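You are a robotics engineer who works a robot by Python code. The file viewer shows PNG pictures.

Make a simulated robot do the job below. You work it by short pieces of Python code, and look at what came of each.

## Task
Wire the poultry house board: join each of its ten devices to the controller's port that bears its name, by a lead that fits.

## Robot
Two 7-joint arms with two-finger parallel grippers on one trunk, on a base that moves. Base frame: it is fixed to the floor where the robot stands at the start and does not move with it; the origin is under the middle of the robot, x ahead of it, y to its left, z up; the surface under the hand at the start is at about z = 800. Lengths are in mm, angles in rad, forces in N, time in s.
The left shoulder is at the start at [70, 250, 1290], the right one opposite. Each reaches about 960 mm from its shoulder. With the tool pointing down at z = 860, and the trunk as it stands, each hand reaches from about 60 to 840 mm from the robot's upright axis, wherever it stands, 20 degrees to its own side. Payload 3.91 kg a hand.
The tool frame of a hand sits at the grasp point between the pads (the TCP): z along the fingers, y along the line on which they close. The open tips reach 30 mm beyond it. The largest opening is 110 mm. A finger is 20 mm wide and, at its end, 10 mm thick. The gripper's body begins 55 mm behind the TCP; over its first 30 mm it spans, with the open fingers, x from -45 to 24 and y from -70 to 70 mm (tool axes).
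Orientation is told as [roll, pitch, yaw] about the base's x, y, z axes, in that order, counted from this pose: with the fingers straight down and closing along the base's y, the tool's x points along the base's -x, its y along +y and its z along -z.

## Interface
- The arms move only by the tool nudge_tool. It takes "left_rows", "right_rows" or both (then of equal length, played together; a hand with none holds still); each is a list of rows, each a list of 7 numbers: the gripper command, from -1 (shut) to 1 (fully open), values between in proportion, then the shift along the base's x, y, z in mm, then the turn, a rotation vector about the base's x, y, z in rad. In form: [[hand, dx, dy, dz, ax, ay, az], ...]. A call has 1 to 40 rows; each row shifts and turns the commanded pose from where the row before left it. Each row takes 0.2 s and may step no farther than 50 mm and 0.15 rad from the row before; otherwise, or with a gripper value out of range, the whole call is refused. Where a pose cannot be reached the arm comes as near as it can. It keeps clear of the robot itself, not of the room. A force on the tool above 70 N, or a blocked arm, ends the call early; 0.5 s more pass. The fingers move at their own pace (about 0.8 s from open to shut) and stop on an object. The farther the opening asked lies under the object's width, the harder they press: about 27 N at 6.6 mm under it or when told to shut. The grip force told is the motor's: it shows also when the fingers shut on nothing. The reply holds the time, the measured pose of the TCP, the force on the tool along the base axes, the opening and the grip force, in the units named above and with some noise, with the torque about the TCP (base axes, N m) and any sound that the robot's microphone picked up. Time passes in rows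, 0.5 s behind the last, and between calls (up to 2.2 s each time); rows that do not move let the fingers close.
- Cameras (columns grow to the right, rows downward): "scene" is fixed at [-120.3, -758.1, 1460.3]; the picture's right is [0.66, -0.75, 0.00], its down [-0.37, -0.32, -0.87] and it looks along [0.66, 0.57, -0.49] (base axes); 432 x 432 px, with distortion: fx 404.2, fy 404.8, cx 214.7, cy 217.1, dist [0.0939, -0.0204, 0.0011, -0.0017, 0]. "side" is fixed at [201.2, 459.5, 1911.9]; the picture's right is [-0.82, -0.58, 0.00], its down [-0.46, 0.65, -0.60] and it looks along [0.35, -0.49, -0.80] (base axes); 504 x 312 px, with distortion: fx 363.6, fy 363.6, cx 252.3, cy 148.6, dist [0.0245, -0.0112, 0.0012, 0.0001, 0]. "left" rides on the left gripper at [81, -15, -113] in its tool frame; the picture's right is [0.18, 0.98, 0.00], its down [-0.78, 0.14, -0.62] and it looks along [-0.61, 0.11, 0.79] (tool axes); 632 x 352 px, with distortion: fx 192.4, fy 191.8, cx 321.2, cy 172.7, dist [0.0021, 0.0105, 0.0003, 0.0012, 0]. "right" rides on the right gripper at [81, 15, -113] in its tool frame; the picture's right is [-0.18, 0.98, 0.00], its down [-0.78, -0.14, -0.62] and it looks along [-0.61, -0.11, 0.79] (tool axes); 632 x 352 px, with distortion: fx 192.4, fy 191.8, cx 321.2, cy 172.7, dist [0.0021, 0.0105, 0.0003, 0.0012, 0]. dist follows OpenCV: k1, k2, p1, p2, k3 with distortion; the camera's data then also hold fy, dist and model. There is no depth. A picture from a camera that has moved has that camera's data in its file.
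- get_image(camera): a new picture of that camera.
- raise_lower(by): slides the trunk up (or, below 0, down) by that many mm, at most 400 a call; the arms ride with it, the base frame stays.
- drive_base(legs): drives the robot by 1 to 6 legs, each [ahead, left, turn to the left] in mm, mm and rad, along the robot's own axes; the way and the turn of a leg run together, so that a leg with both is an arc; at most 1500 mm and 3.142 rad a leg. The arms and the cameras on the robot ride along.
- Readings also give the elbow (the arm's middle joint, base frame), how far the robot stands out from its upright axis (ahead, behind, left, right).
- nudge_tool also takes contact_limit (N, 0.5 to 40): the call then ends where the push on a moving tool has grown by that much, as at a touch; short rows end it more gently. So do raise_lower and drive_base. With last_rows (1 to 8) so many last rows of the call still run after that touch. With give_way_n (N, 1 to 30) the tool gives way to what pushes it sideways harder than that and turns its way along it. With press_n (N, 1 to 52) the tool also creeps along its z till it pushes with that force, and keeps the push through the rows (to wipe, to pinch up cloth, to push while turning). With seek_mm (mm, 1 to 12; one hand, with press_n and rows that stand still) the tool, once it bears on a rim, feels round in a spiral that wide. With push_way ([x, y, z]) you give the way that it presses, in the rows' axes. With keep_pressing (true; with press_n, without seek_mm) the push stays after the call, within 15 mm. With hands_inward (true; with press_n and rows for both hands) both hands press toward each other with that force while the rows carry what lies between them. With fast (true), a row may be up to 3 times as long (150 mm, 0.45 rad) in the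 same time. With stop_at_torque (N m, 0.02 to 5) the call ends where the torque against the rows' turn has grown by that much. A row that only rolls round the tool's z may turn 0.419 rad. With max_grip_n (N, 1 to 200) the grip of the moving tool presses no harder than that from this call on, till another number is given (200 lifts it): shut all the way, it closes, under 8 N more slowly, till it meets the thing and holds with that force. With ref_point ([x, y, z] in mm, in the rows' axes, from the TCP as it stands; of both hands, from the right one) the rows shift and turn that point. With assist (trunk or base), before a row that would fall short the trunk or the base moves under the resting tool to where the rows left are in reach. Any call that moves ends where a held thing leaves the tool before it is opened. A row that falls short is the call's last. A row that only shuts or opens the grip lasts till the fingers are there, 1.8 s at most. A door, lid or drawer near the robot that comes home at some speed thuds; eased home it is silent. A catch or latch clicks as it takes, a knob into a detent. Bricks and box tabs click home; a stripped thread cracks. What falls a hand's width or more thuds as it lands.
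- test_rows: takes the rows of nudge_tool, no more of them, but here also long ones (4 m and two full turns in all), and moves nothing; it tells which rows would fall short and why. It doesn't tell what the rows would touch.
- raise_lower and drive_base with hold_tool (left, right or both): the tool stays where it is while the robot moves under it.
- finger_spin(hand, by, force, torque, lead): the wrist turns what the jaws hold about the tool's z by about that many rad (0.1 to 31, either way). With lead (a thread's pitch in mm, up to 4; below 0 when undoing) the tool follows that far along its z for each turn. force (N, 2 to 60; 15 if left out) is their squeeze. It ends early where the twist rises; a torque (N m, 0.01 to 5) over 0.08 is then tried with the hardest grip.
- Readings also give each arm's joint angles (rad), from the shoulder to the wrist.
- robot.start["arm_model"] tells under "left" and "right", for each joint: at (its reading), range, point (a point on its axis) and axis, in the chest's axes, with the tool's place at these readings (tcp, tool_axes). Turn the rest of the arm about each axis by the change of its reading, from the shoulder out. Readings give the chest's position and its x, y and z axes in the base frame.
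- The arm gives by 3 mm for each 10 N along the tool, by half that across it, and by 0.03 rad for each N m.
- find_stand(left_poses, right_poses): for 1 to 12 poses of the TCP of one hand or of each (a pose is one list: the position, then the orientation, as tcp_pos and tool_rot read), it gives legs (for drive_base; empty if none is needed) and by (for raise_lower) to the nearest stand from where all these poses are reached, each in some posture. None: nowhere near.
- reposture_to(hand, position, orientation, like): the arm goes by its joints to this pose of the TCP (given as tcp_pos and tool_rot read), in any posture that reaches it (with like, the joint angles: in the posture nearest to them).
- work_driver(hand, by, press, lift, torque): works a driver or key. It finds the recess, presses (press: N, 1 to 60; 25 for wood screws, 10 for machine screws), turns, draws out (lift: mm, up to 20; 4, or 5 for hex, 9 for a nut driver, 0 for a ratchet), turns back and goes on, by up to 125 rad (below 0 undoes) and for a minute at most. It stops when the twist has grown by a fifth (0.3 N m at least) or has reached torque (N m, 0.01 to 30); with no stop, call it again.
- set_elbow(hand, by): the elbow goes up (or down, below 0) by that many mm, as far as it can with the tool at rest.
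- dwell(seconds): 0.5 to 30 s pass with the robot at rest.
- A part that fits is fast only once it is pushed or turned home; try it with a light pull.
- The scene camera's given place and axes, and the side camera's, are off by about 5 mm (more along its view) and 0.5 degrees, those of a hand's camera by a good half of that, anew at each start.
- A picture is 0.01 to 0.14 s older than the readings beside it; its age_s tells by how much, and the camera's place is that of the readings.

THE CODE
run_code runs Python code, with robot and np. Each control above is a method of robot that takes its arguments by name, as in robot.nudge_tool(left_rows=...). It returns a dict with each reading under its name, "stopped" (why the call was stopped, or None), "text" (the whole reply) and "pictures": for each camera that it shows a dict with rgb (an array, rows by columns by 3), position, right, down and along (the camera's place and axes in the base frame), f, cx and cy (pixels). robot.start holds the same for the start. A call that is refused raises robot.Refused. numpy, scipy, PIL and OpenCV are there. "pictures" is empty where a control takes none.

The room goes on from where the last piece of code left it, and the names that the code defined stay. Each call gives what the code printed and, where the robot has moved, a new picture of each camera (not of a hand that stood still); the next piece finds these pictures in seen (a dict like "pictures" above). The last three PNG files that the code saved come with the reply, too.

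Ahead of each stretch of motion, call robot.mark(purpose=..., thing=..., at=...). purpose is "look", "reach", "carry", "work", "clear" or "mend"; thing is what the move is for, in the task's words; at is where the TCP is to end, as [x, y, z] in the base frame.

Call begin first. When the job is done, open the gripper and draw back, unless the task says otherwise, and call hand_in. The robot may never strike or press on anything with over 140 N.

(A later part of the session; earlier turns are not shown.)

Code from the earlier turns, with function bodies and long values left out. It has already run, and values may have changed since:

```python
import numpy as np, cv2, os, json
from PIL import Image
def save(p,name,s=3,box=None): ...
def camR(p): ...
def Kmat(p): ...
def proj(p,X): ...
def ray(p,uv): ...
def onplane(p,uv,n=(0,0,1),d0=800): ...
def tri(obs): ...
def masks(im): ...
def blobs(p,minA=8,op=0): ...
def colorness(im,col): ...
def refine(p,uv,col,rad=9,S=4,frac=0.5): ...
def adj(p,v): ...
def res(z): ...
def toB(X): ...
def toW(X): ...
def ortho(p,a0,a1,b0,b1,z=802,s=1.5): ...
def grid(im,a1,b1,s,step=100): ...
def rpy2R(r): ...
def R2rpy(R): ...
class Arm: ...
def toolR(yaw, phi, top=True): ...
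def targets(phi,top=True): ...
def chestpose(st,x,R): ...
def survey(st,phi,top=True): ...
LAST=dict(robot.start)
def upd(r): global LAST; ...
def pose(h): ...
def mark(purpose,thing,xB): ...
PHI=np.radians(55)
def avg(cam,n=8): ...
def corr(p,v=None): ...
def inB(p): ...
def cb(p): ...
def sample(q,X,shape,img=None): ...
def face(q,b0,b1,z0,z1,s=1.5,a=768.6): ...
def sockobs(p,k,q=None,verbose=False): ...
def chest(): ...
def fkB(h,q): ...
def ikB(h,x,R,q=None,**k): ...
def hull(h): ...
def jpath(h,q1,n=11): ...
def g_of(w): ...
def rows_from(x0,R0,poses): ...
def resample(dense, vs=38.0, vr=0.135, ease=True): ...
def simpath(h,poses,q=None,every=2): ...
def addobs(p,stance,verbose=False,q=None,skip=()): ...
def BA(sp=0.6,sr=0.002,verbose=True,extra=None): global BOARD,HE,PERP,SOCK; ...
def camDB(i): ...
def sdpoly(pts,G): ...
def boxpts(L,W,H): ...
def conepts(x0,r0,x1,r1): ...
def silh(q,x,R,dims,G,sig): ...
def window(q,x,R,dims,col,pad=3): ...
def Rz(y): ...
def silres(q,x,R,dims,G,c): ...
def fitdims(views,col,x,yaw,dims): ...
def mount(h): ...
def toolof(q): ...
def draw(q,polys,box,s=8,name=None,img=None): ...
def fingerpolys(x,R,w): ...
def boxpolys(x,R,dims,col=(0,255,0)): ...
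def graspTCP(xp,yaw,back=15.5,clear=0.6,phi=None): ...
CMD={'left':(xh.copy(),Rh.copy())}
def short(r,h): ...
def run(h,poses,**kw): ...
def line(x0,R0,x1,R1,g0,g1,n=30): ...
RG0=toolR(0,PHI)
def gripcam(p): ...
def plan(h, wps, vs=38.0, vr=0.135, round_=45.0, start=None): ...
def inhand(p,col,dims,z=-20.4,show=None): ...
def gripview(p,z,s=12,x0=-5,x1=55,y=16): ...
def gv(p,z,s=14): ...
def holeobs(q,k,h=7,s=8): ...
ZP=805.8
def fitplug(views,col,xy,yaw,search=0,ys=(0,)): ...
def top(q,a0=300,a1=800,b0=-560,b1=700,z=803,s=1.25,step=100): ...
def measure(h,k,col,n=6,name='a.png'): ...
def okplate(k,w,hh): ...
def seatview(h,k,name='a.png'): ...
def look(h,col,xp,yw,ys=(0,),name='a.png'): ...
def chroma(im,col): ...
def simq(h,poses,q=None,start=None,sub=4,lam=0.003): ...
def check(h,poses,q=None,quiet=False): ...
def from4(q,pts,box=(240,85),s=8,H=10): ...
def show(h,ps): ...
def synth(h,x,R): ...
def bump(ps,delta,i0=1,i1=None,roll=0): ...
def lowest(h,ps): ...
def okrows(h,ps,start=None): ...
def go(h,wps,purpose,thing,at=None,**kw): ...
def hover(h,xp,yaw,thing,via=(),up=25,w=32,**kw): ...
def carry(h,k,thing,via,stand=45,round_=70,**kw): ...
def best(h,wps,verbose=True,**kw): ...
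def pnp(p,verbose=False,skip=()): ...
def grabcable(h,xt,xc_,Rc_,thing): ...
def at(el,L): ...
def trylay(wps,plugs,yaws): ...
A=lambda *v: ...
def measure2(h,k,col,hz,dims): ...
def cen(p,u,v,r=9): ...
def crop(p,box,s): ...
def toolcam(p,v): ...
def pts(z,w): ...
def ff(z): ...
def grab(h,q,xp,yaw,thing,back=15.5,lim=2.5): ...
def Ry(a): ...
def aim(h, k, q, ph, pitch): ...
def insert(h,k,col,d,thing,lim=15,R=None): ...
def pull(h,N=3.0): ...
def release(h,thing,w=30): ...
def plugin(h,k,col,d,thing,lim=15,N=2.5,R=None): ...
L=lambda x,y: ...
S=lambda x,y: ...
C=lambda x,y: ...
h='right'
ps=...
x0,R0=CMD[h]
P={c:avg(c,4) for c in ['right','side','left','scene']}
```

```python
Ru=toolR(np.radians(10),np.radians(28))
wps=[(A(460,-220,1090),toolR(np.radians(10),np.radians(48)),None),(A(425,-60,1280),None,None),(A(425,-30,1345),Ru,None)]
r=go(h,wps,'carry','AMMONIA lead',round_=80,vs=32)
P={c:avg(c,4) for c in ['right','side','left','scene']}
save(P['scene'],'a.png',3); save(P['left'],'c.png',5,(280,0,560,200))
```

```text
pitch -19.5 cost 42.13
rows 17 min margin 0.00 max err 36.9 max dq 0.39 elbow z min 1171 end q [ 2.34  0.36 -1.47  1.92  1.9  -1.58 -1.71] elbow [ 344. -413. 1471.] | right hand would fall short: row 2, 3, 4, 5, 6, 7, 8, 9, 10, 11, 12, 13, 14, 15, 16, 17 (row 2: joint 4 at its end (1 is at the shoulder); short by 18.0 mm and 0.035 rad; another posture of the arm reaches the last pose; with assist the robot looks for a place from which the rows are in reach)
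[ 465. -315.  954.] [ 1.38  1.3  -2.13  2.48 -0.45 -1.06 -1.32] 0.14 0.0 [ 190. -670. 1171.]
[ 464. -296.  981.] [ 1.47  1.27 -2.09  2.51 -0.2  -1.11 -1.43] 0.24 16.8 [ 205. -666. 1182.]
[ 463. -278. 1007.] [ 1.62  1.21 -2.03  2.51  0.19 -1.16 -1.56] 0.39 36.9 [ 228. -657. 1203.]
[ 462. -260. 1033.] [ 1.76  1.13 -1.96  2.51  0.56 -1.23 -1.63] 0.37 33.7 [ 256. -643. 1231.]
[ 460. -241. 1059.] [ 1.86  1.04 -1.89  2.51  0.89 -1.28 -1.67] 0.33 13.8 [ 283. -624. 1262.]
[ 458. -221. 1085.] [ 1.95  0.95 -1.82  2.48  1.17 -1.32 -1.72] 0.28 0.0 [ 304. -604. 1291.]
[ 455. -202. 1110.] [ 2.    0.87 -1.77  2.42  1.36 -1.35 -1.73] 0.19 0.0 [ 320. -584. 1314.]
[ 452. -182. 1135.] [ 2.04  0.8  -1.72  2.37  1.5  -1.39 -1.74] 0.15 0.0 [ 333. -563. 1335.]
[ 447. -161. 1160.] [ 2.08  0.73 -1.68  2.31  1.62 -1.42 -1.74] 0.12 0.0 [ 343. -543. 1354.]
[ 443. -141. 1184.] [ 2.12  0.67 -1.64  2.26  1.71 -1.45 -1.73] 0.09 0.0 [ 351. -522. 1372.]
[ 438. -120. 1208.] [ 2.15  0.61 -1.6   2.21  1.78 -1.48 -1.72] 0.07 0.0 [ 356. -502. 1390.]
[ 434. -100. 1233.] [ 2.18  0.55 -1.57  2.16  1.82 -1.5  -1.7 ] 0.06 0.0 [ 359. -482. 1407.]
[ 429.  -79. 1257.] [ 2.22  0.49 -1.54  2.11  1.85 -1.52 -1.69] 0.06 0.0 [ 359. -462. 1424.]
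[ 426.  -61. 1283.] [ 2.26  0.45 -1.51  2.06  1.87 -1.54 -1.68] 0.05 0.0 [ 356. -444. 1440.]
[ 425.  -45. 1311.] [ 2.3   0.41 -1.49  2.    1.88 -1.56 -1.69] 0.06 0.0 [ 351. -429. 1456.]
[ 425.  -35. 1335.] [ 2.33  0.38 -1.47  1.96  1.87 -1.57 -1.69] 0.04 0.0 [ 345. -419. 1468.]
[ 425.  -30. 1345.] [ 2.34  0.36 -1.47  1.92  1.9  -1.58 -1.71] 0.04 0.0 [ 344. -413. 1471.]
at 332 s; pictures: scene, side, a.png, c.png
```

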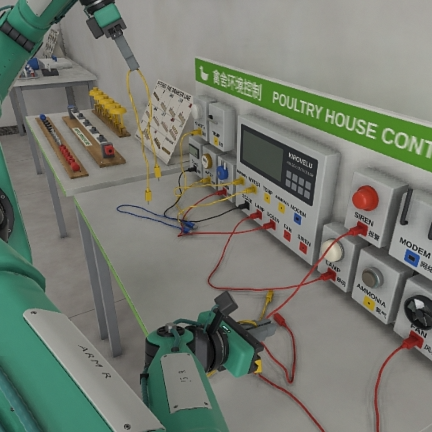

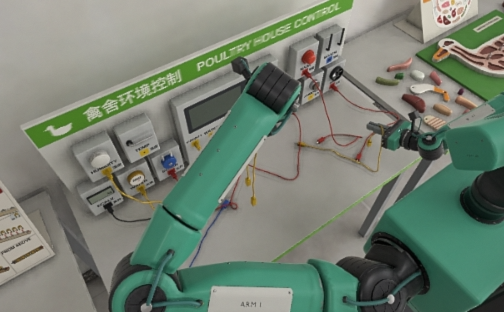

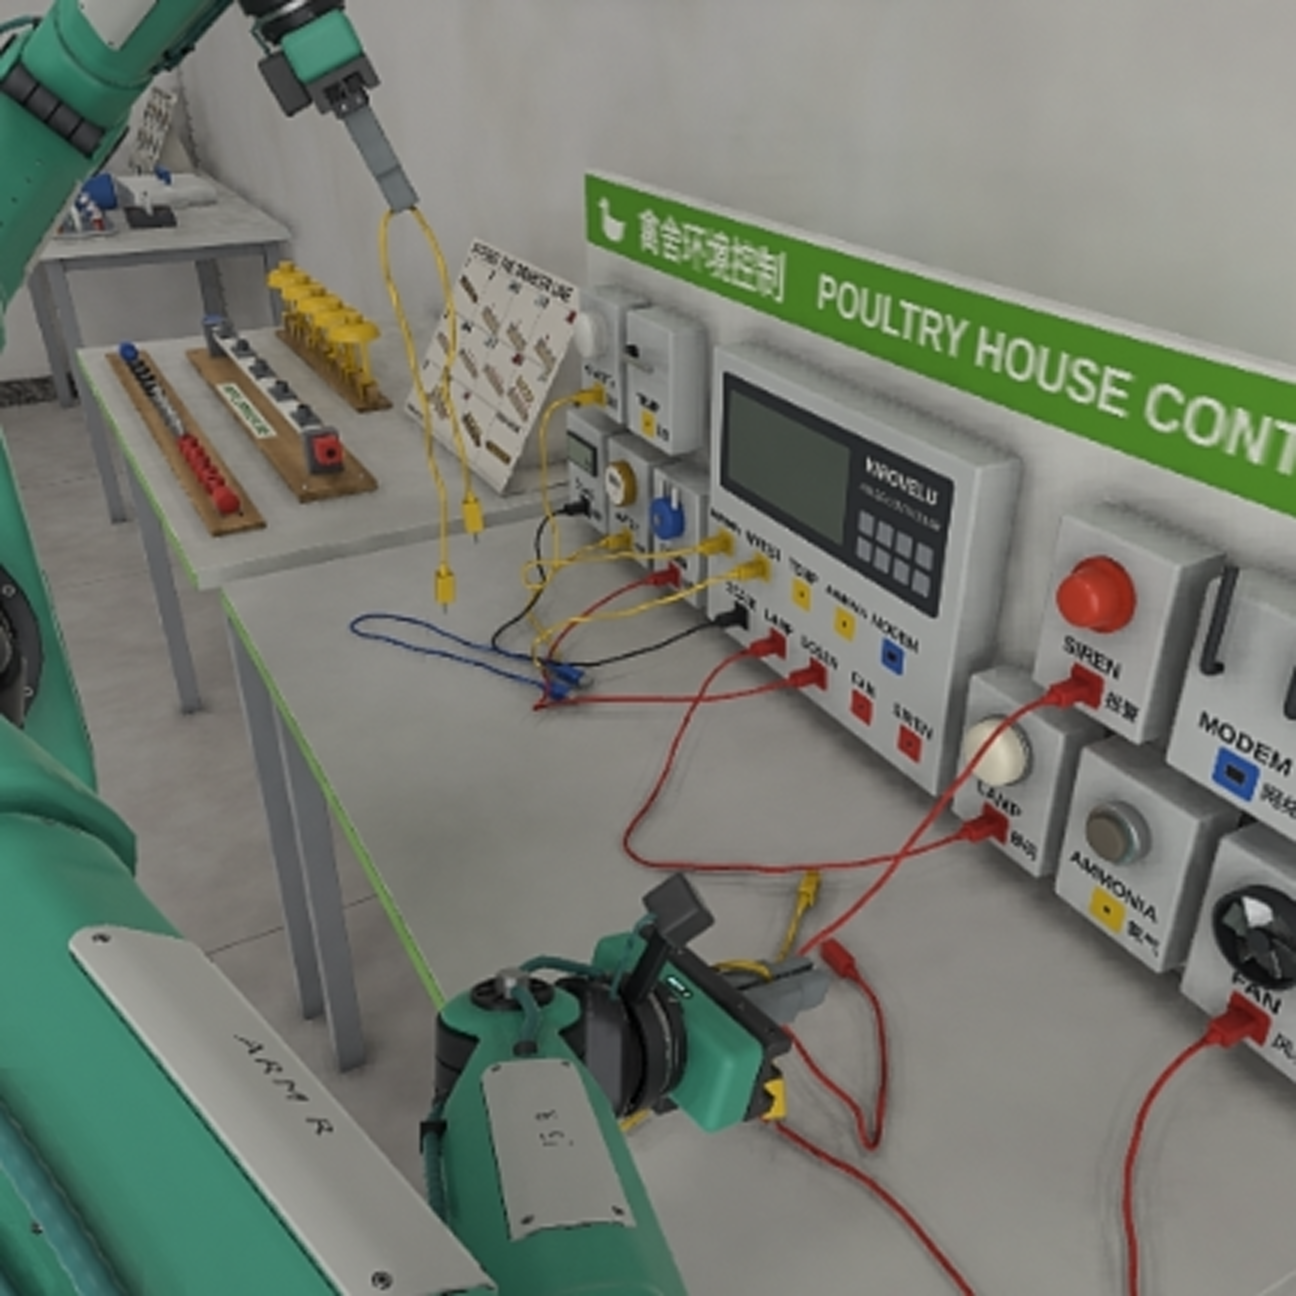

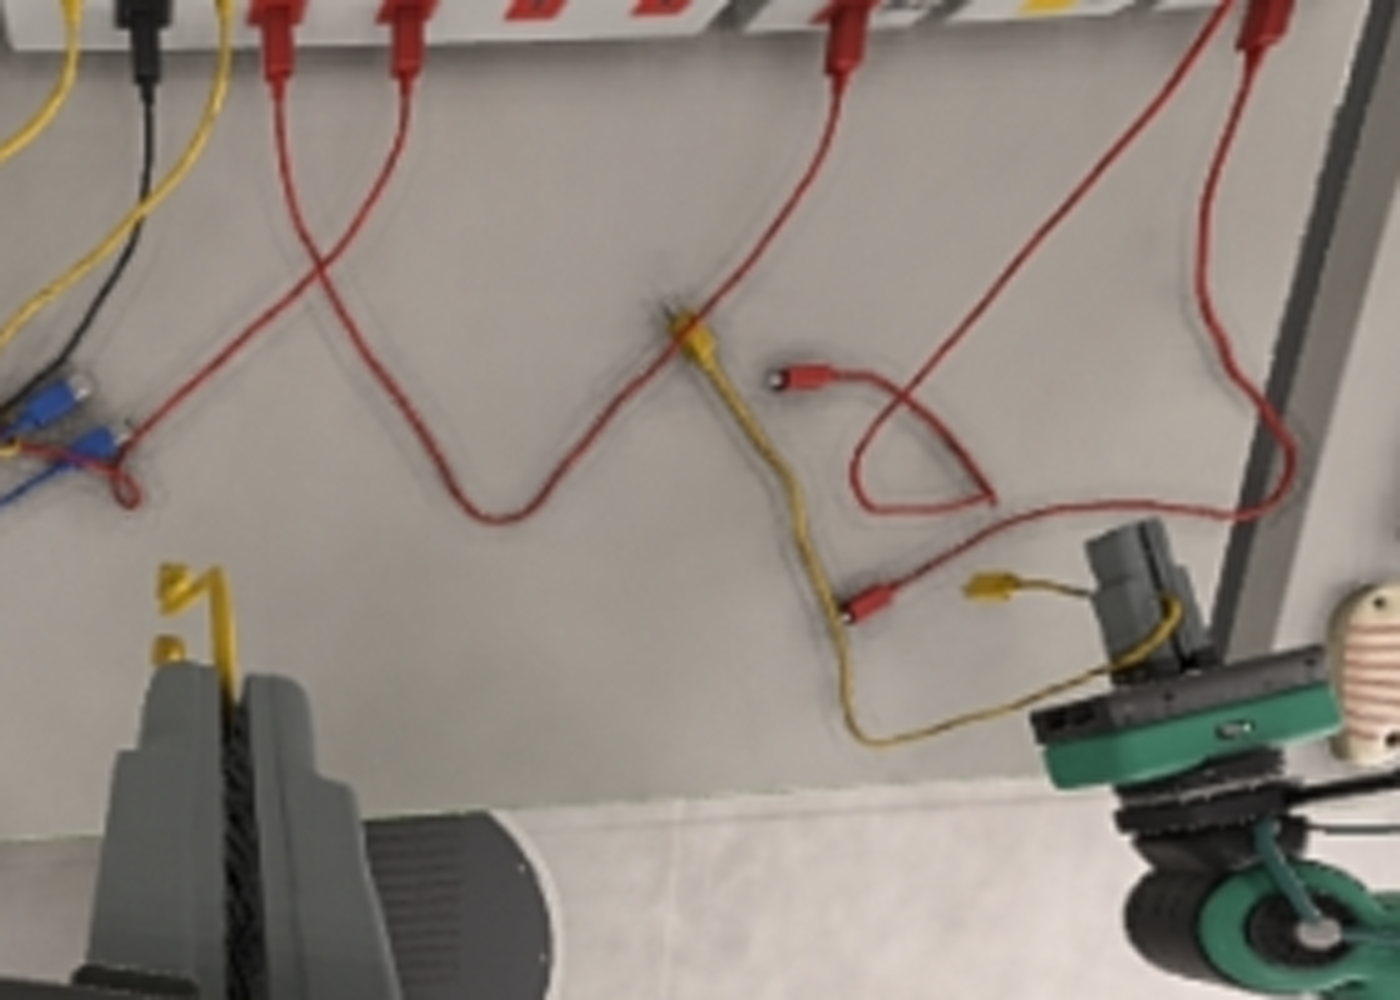

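```python
Ru=toolR(np.radians(10),np.radians(22))
wps=[(A(472,-270,1000),toolR(np.radians(10),np.radians(32)),None),(A(435,-80,1260),None,None),(A(425,-30,1345),Ru,None)]
r=go(h,wps,'carry','AMMONIA lead',round_=80,vs=32)
P={c:avg(c,4) for c in ['right','side','left','scene']}
save(P['scene'],'a.png',3); save(P['left'],'c.png',5,(280,0,560,200)); save(P['right'],'b.png',2)
```

```text
pitch -12.75 cost 5.08
rows 22 min margin 0.00 max err 0.0 max dq 0.30 elbow z min 1171 end q [ 2.38  0.35 -1.52  1.87  2.02 -1.57 -1.77] elbow [ 336. -410. 1481.] | every row is in reach
t 337.3 stop None | tcp [ 425.5  -30.6 1346.1] F [-0.9 -0.  -0.5] w 2.8 gf 26.8 q [ 2.38  0.36 -1.52  1.87  2.02 -1.57 -1.78] elb [ 329. -410. 1482.]
at 338 s; pictures: scene, right, side, a.png, c.png, b.png
```

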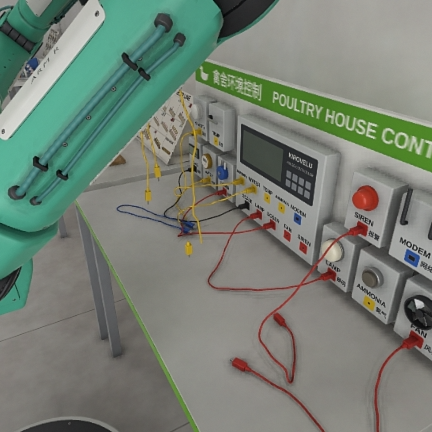

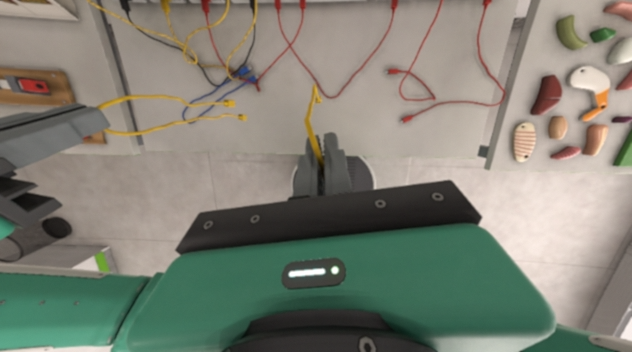

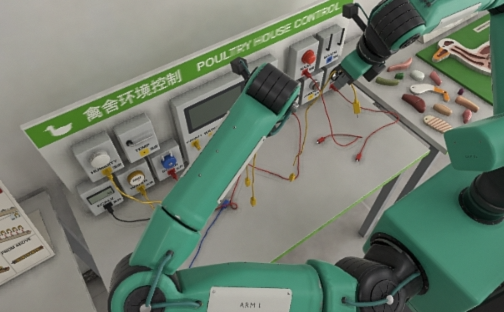

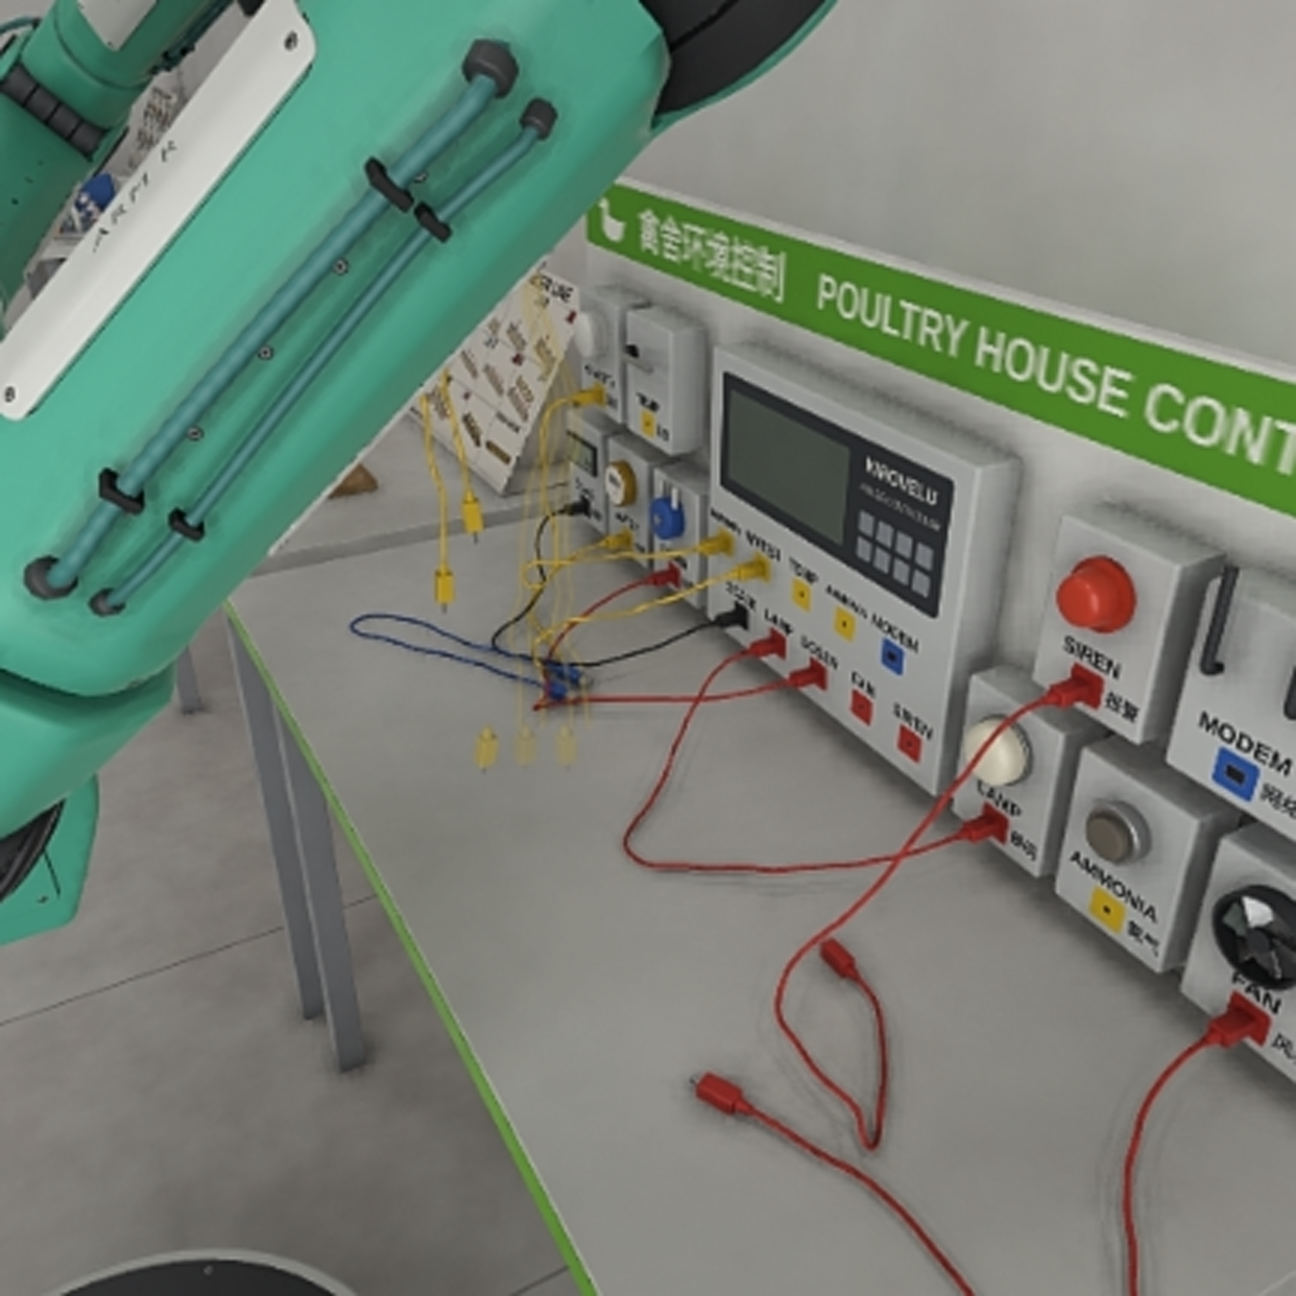

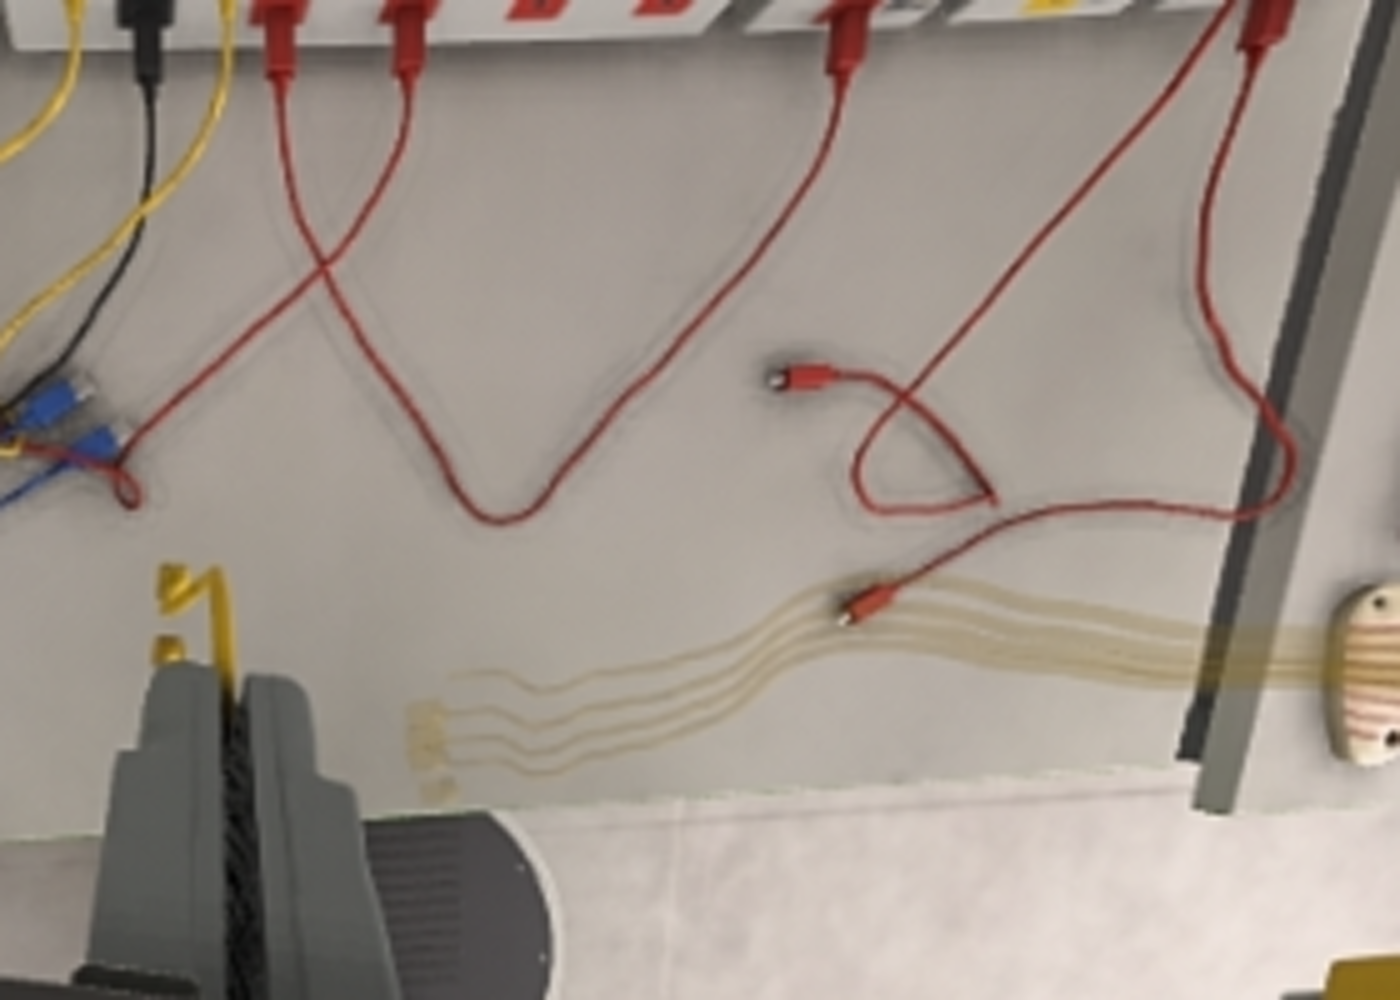

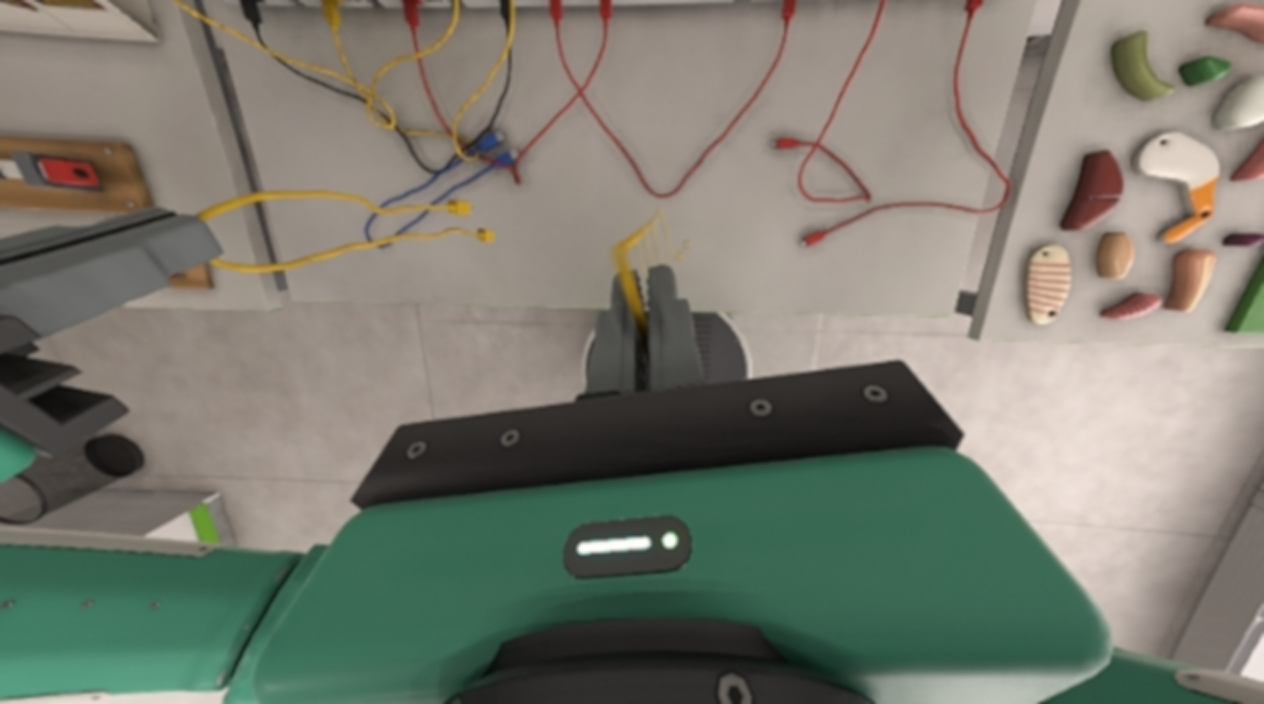

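```python
h='left'; R12=toolR(np.radians(5),np.radians(10))
wp=[(A(462,165,1165),None,None),(A(415,275,1045),None,None),(A(388,440,885),R12,None),(A(387,455,838),R12,None)]
r=go(h,wp,'carry','TEMP lead',vs=32)
P={c:avg(c,4) for c in ['right','side','left','scene']}
save(P['left'],'b.png',2); q=cb(P['right']); Image.fromarray(top(q,300,700,0,560,s=2.4,step=50,z=805)).save('a.png')
```

```text
pitch -21 cost 2.29
rows 20 min margin 0.25 max err 0.0 max dq 0.13 elbow z min 1195 end q [ 1.46  1.65 -2.01  2.14 -2.01  0.98  0.72] elbow [  66.  613. 1195.] | every row is in reach
t 345.5 stop None | tcp [386.8 451.6 839.3] F [1.  0.6 0. ] w 2.9 gf 27.0 q [ 1.34  1.64 -1.89  2.14 -2.    0.97  0.73] elb [  64.  612. 1200.]
at 346 s; pictures: scene, left, side, b.png, a.png
```

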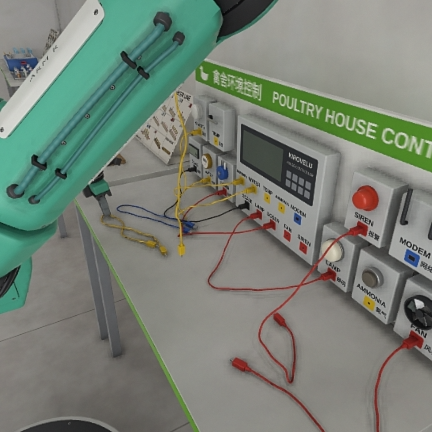

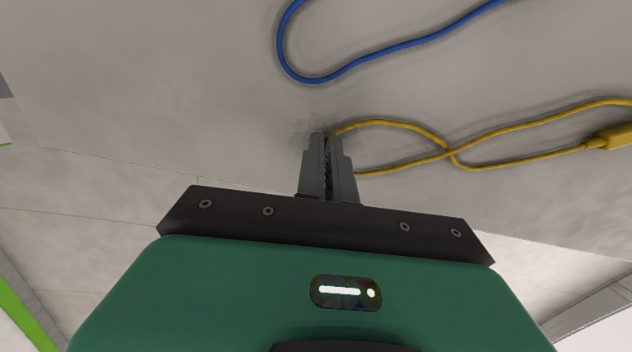

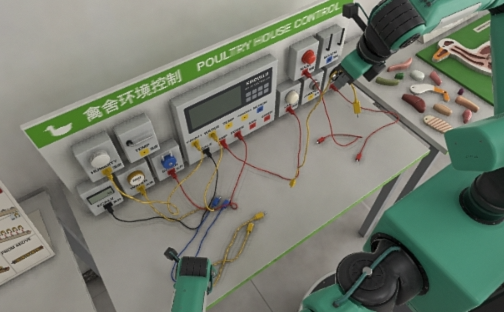

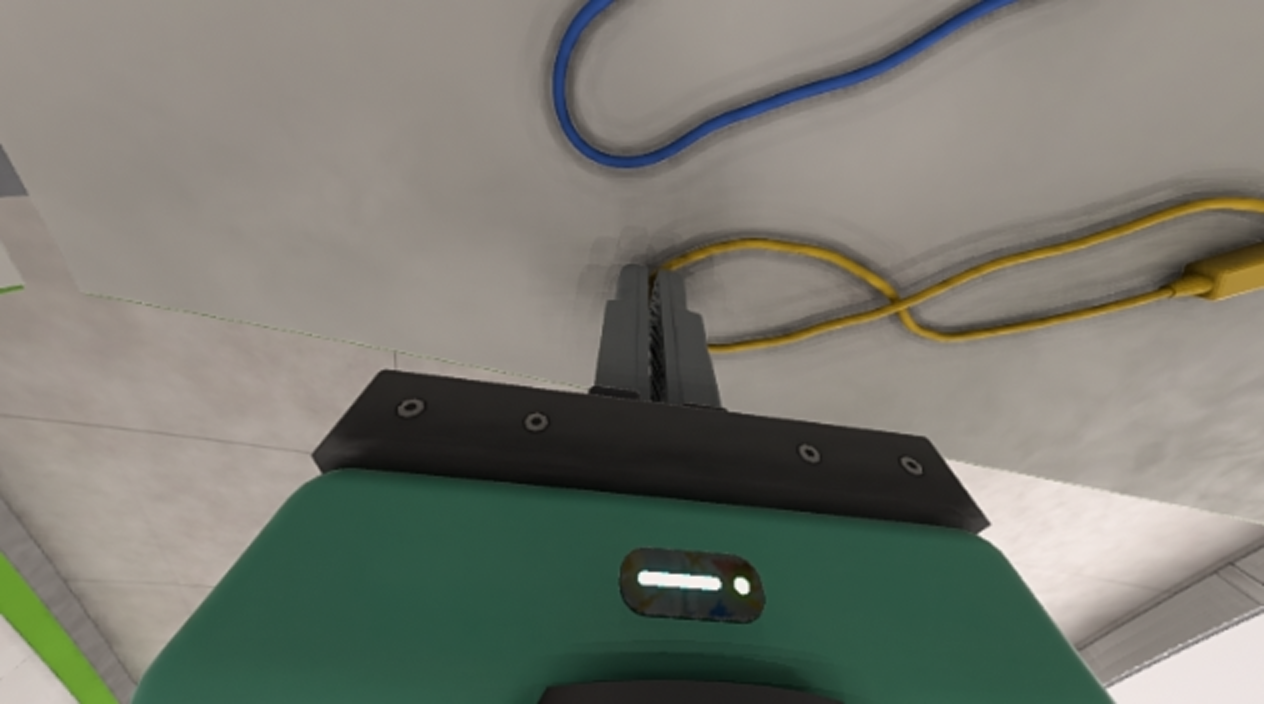

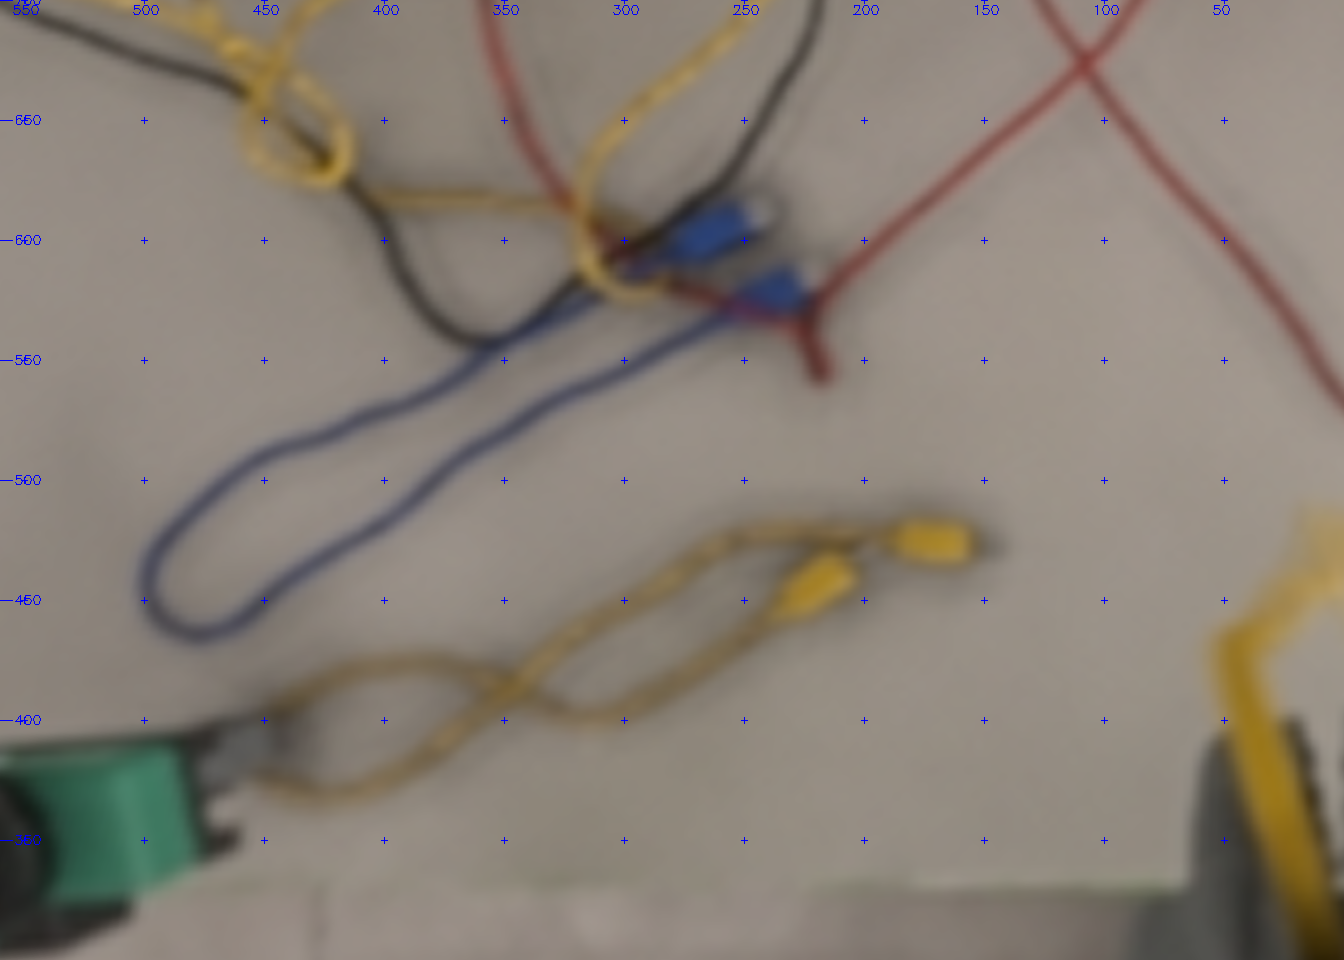

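```python
x0,R0=CMD[h]
mark('clear','TEMP lead',x0+[0,0,55])
r=run(h,[(x0,R0,g_of(18)),(x0+[0,0,25],R0,g_of(18)),(x0+[0,0,55],R0,g_of(18))])
P={c:avg(c,6) for c in ['right','side','left','scene']}
save(P['left'],'b.png',2); qs=cb(P['side']); qr=cb(P['right']); qc=cb(P['scene'])
for xy,y in (((473,155),-95),((465,205),-50)):
    o=fitplug([qs,qc],'yel',xy,np.radians(y),ys=(-8,0,8)); print(o[0].round(1),np.degrees(o[1]).round(1),o[2].round(2))
Image.fromarray(np.hstack([top(qs,380,560,100,300,s=3.5,step=25,z=806),top(qr,380,560,100,300,s=3.5,step=25,z=806)])).save('a.png')
```

```text
t 347.7 stop None | tcp [390.  450.9 893.8] F [ 0.4 -0.2  0. ] w 17.8 gf 0.0 q [ 1.52  1.7  -1.89  2.2  -1.91  1.13  0.67] elb [  41.  612. 1201.]
[474.7 155.4 805.8] -85.3 0.17
[463.9 204.6 805.8] -54.7 0.21
at 349 s; pictures: scene, left, side, b.png, a.png
```

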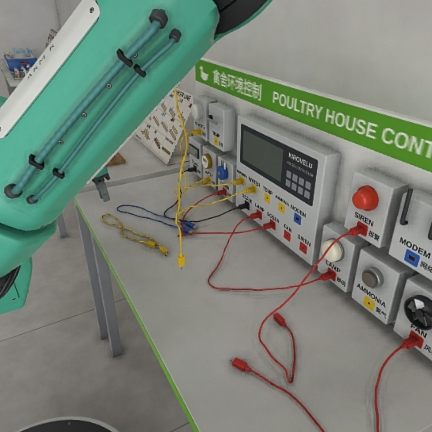

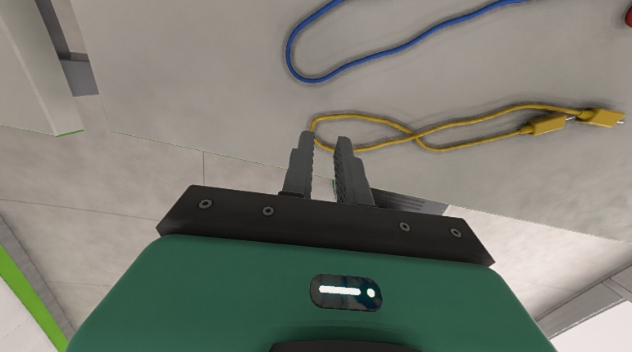

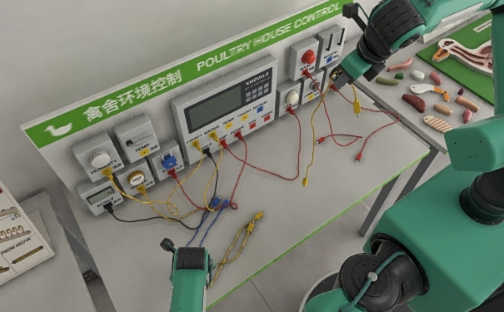

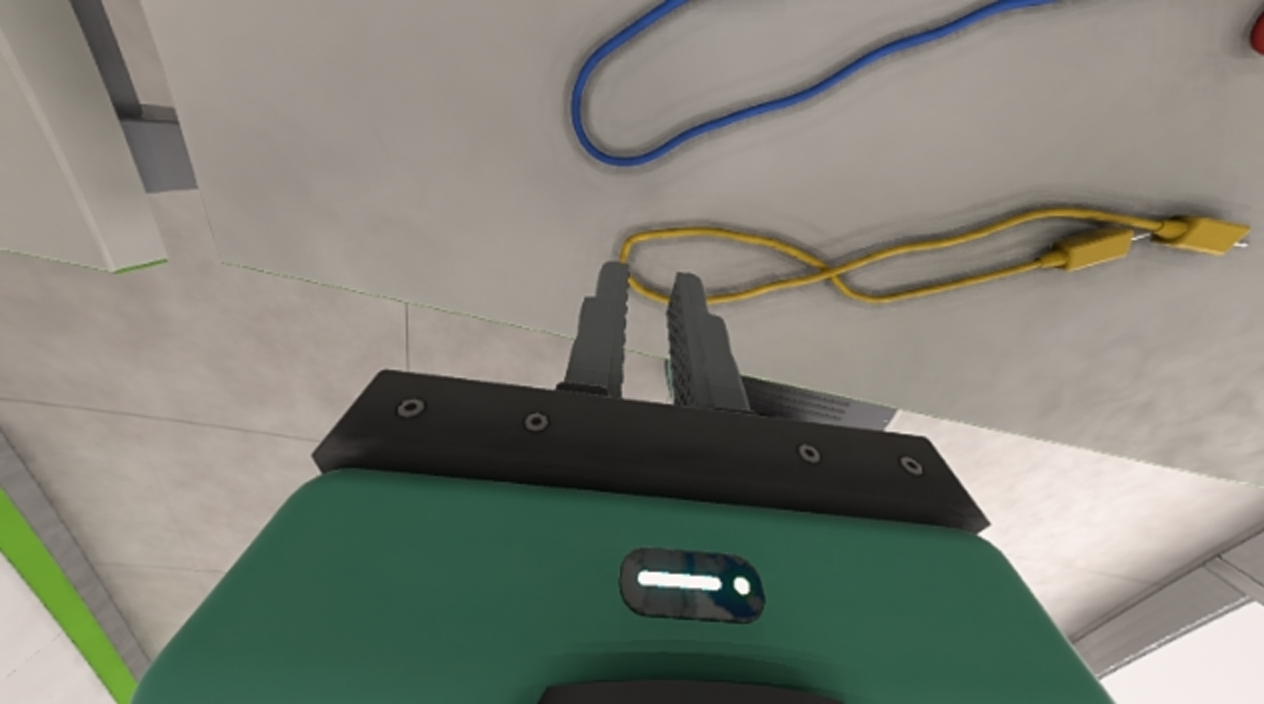

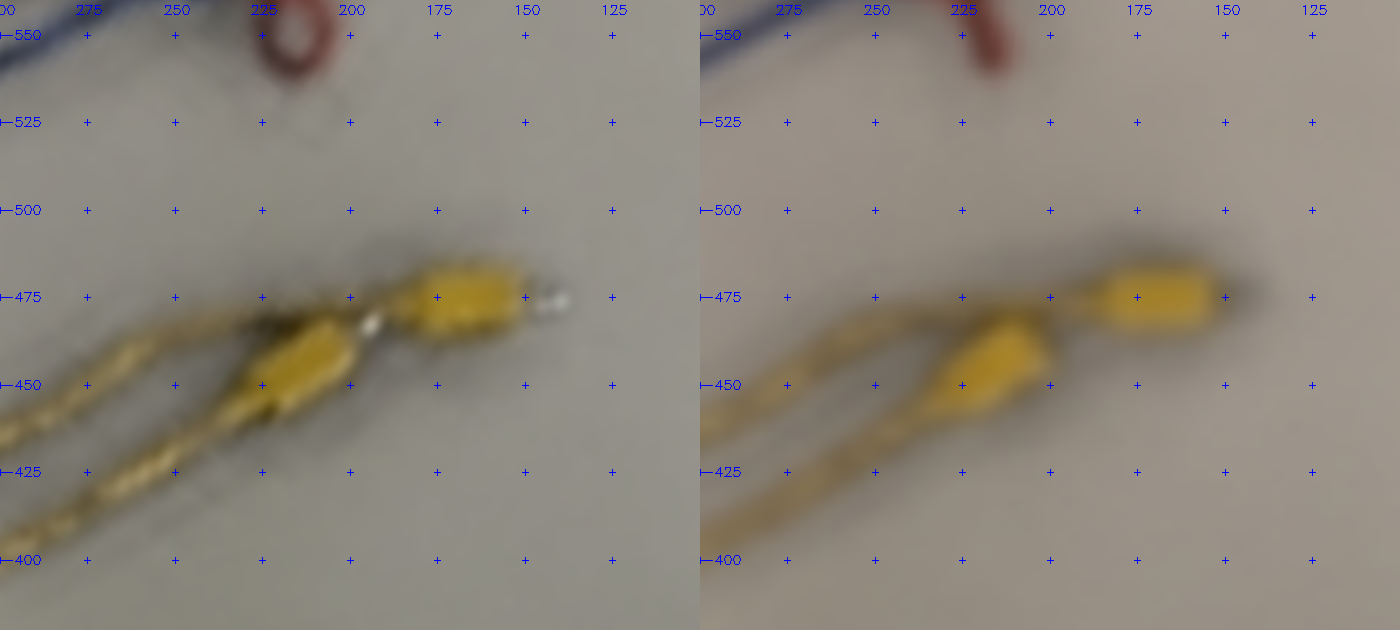

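```python
xp=A(474.7,153.5,ZP); yw=np.radians(-88)
r=hover(h,xp,yw,'TEMP lead',via=[(A(455,270,885),None,None)],w=30,round_=70)
q,xp,yw=look(h,'yel',xp,yw,ys=(-6,0,6))
```

```text
pitch -8.25 cost 3.15
rows 16 min margin 0.25 max err 0.0 max dq 0.31 elbow z min 1130 end q [ 1.16  1.18 -1.74  1.91 -0.79  0.62 -1.51] elbow [ 233.  575. 1130.] | every row is in reach
t 354.1 stop None | tcp [471.9 185.5 852.1] F [-0.2 -0.3 -0.5] w 30.2 gf 0.1 q [ 1.16  1.18 -1.74  1.92 -0.79  0.62 -1.5 ] elb [ 233.  570. 1134.]
pnp [] [] [ 0.128  0.275  1.545  0.    -0.    -0.   ]  cam-reading [ 1.2 -0.8  0. ]
plug [474.9 154.4 805.8] yaw -87.9 fit 0.150 tool [473.1 184.7 852.1]
at 354 s; pictures: scene, left, side, a.png
```

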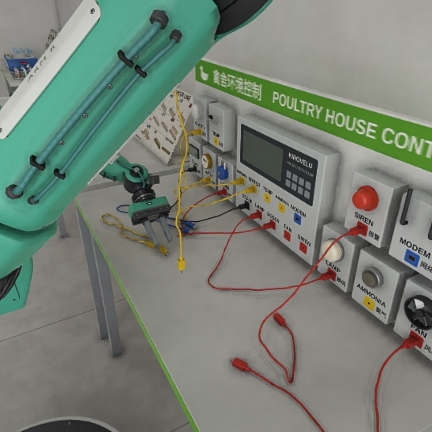

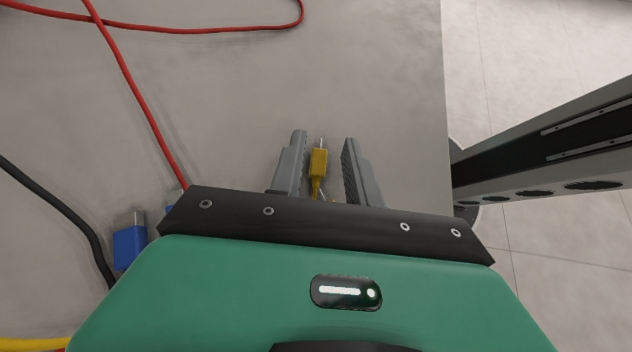

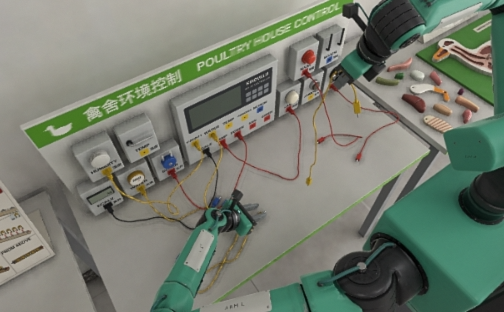

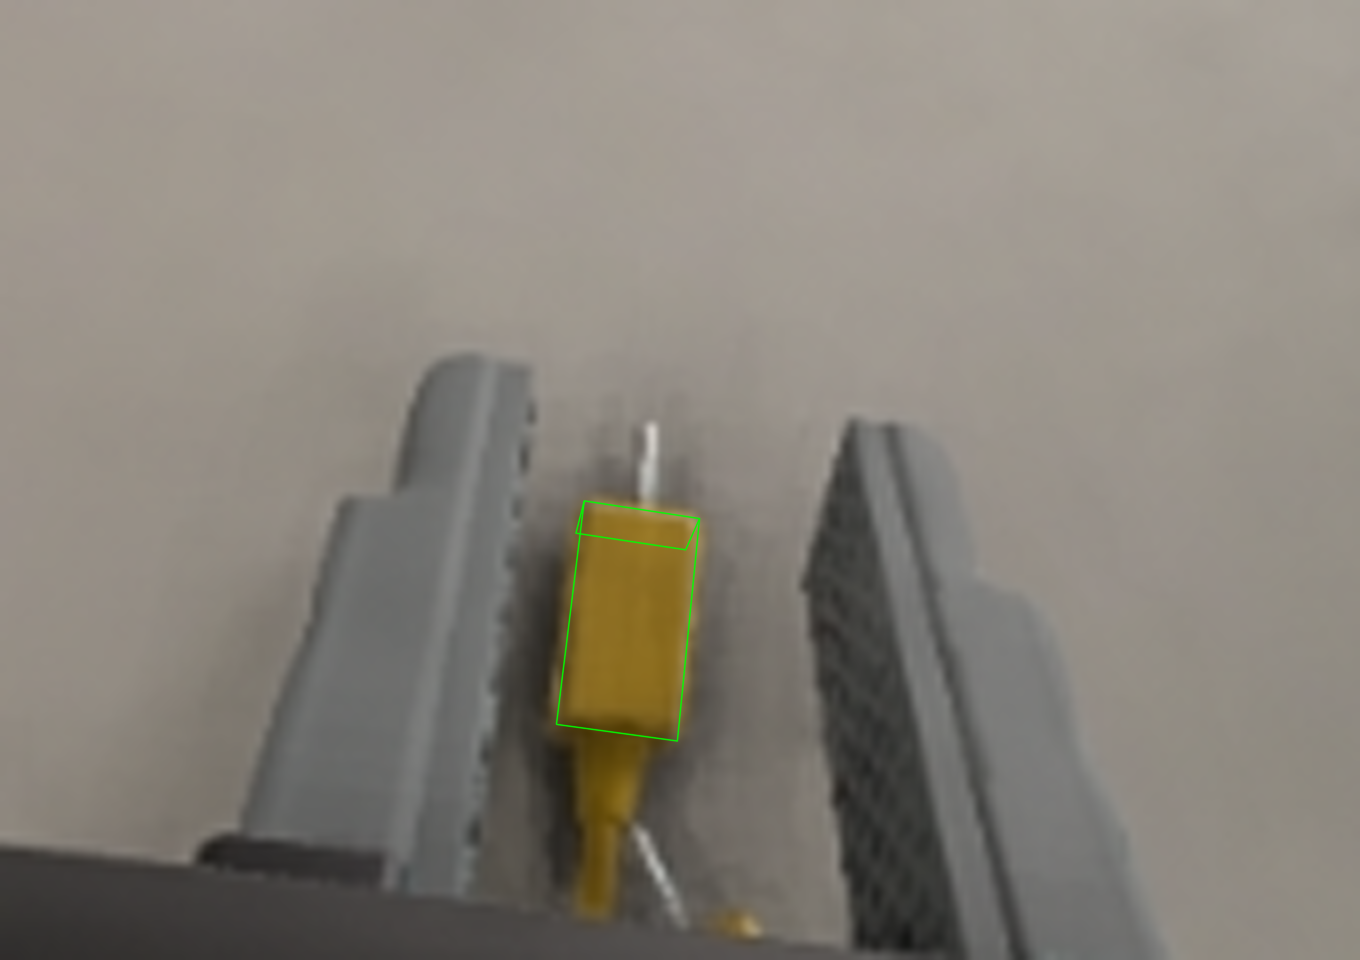

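```python
if grab(h,q,xp,yw,'TEMP lead'):
    x0=CMD[h][0]
    r=carry(h,'dTEM','TEMP lead',via=[(x0+[8,5,70],CMD[h][1],None),(A(540,320,1005),toolR(np.radians(-35),PHI),None),(A(620,393,1031),RG0,None)],stand=47,round_=80)
    if r and not r['stopped']:
        d,q=measure2(h,'dTEM','yel',-17,(28,11.5,14)) if LAST[h+'_grip_width']<12.8 else measure(h,'dTEM','yel')
```

```text
grab correction [0.6 4.  0. ] turn 0.1 deg down -27.5
t 356.4 stop stopped in row 8 (left hand): the force on the tool changed by as much as was asked; the commanded pose now lies on the row's line, as far along as the tool got | tcp [475.3 189.5 826.2] F [0.1 0.4 1.5] w 30.0 gf 0.0 q [ 1.1   1.16 -1.72  1.86 -0.76  0.62 -1.58] elb [ 235.  569. 1119.]
   >> stopped in row 8 (left hand): the force on the tool changed by as much as was asked; the commanded pose now lies on the row's line, as far along as the tool got
t 357.0 stop None | tcp [475.8 189.7 826.2] F [-0.5  1.  -0.2] w 14.1 gf 27.1 q [ 1.1   1.16 -1.72  1.86 -0.76  0.62 -1.58] elb [ 235.  569. 1119.]
pitch -9 cost 3.60
rows 17 min margin 0.38 max err 0.0 max dq 0.23 elbow z min 1127 end q [ 1.55  1.26 -1.71  1.86 -2.41  0.73  1.02] elbow [ 220.  586. 1195.] | every row is in reach
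t 360.9 stop None | tcp [ 688.5  392.4 1029.8] F [-0.4 -0.4 -0.1] w 14.0 gf 27.2 q [ 1.54  1.26 -1.7   1.86 -2.42  0.72  1.03] elb [ 220.  581. 1194.]
pnp ['cTEM', 'cAMM', 'cFAN', 'cSIR', 'dTEM'] [] [ 1.079  0.05  -0.287 -0.001  0.003  0.001] max px 0.34 cam-reading [ 0.6 -1.1 -1.2]
hole off [ 0.    0.09 -0.3 ] 4.8 4.8
in hand [ 34.88   0.75 -18.4 ] w 14.9 | tool [ 689.1  391.4 1028.6] rot err [ 0.001 -0.007 -0.004] | to go [44.11  1.02  1.39]
at 361 s; pictures: scene, left, side, a.png
```

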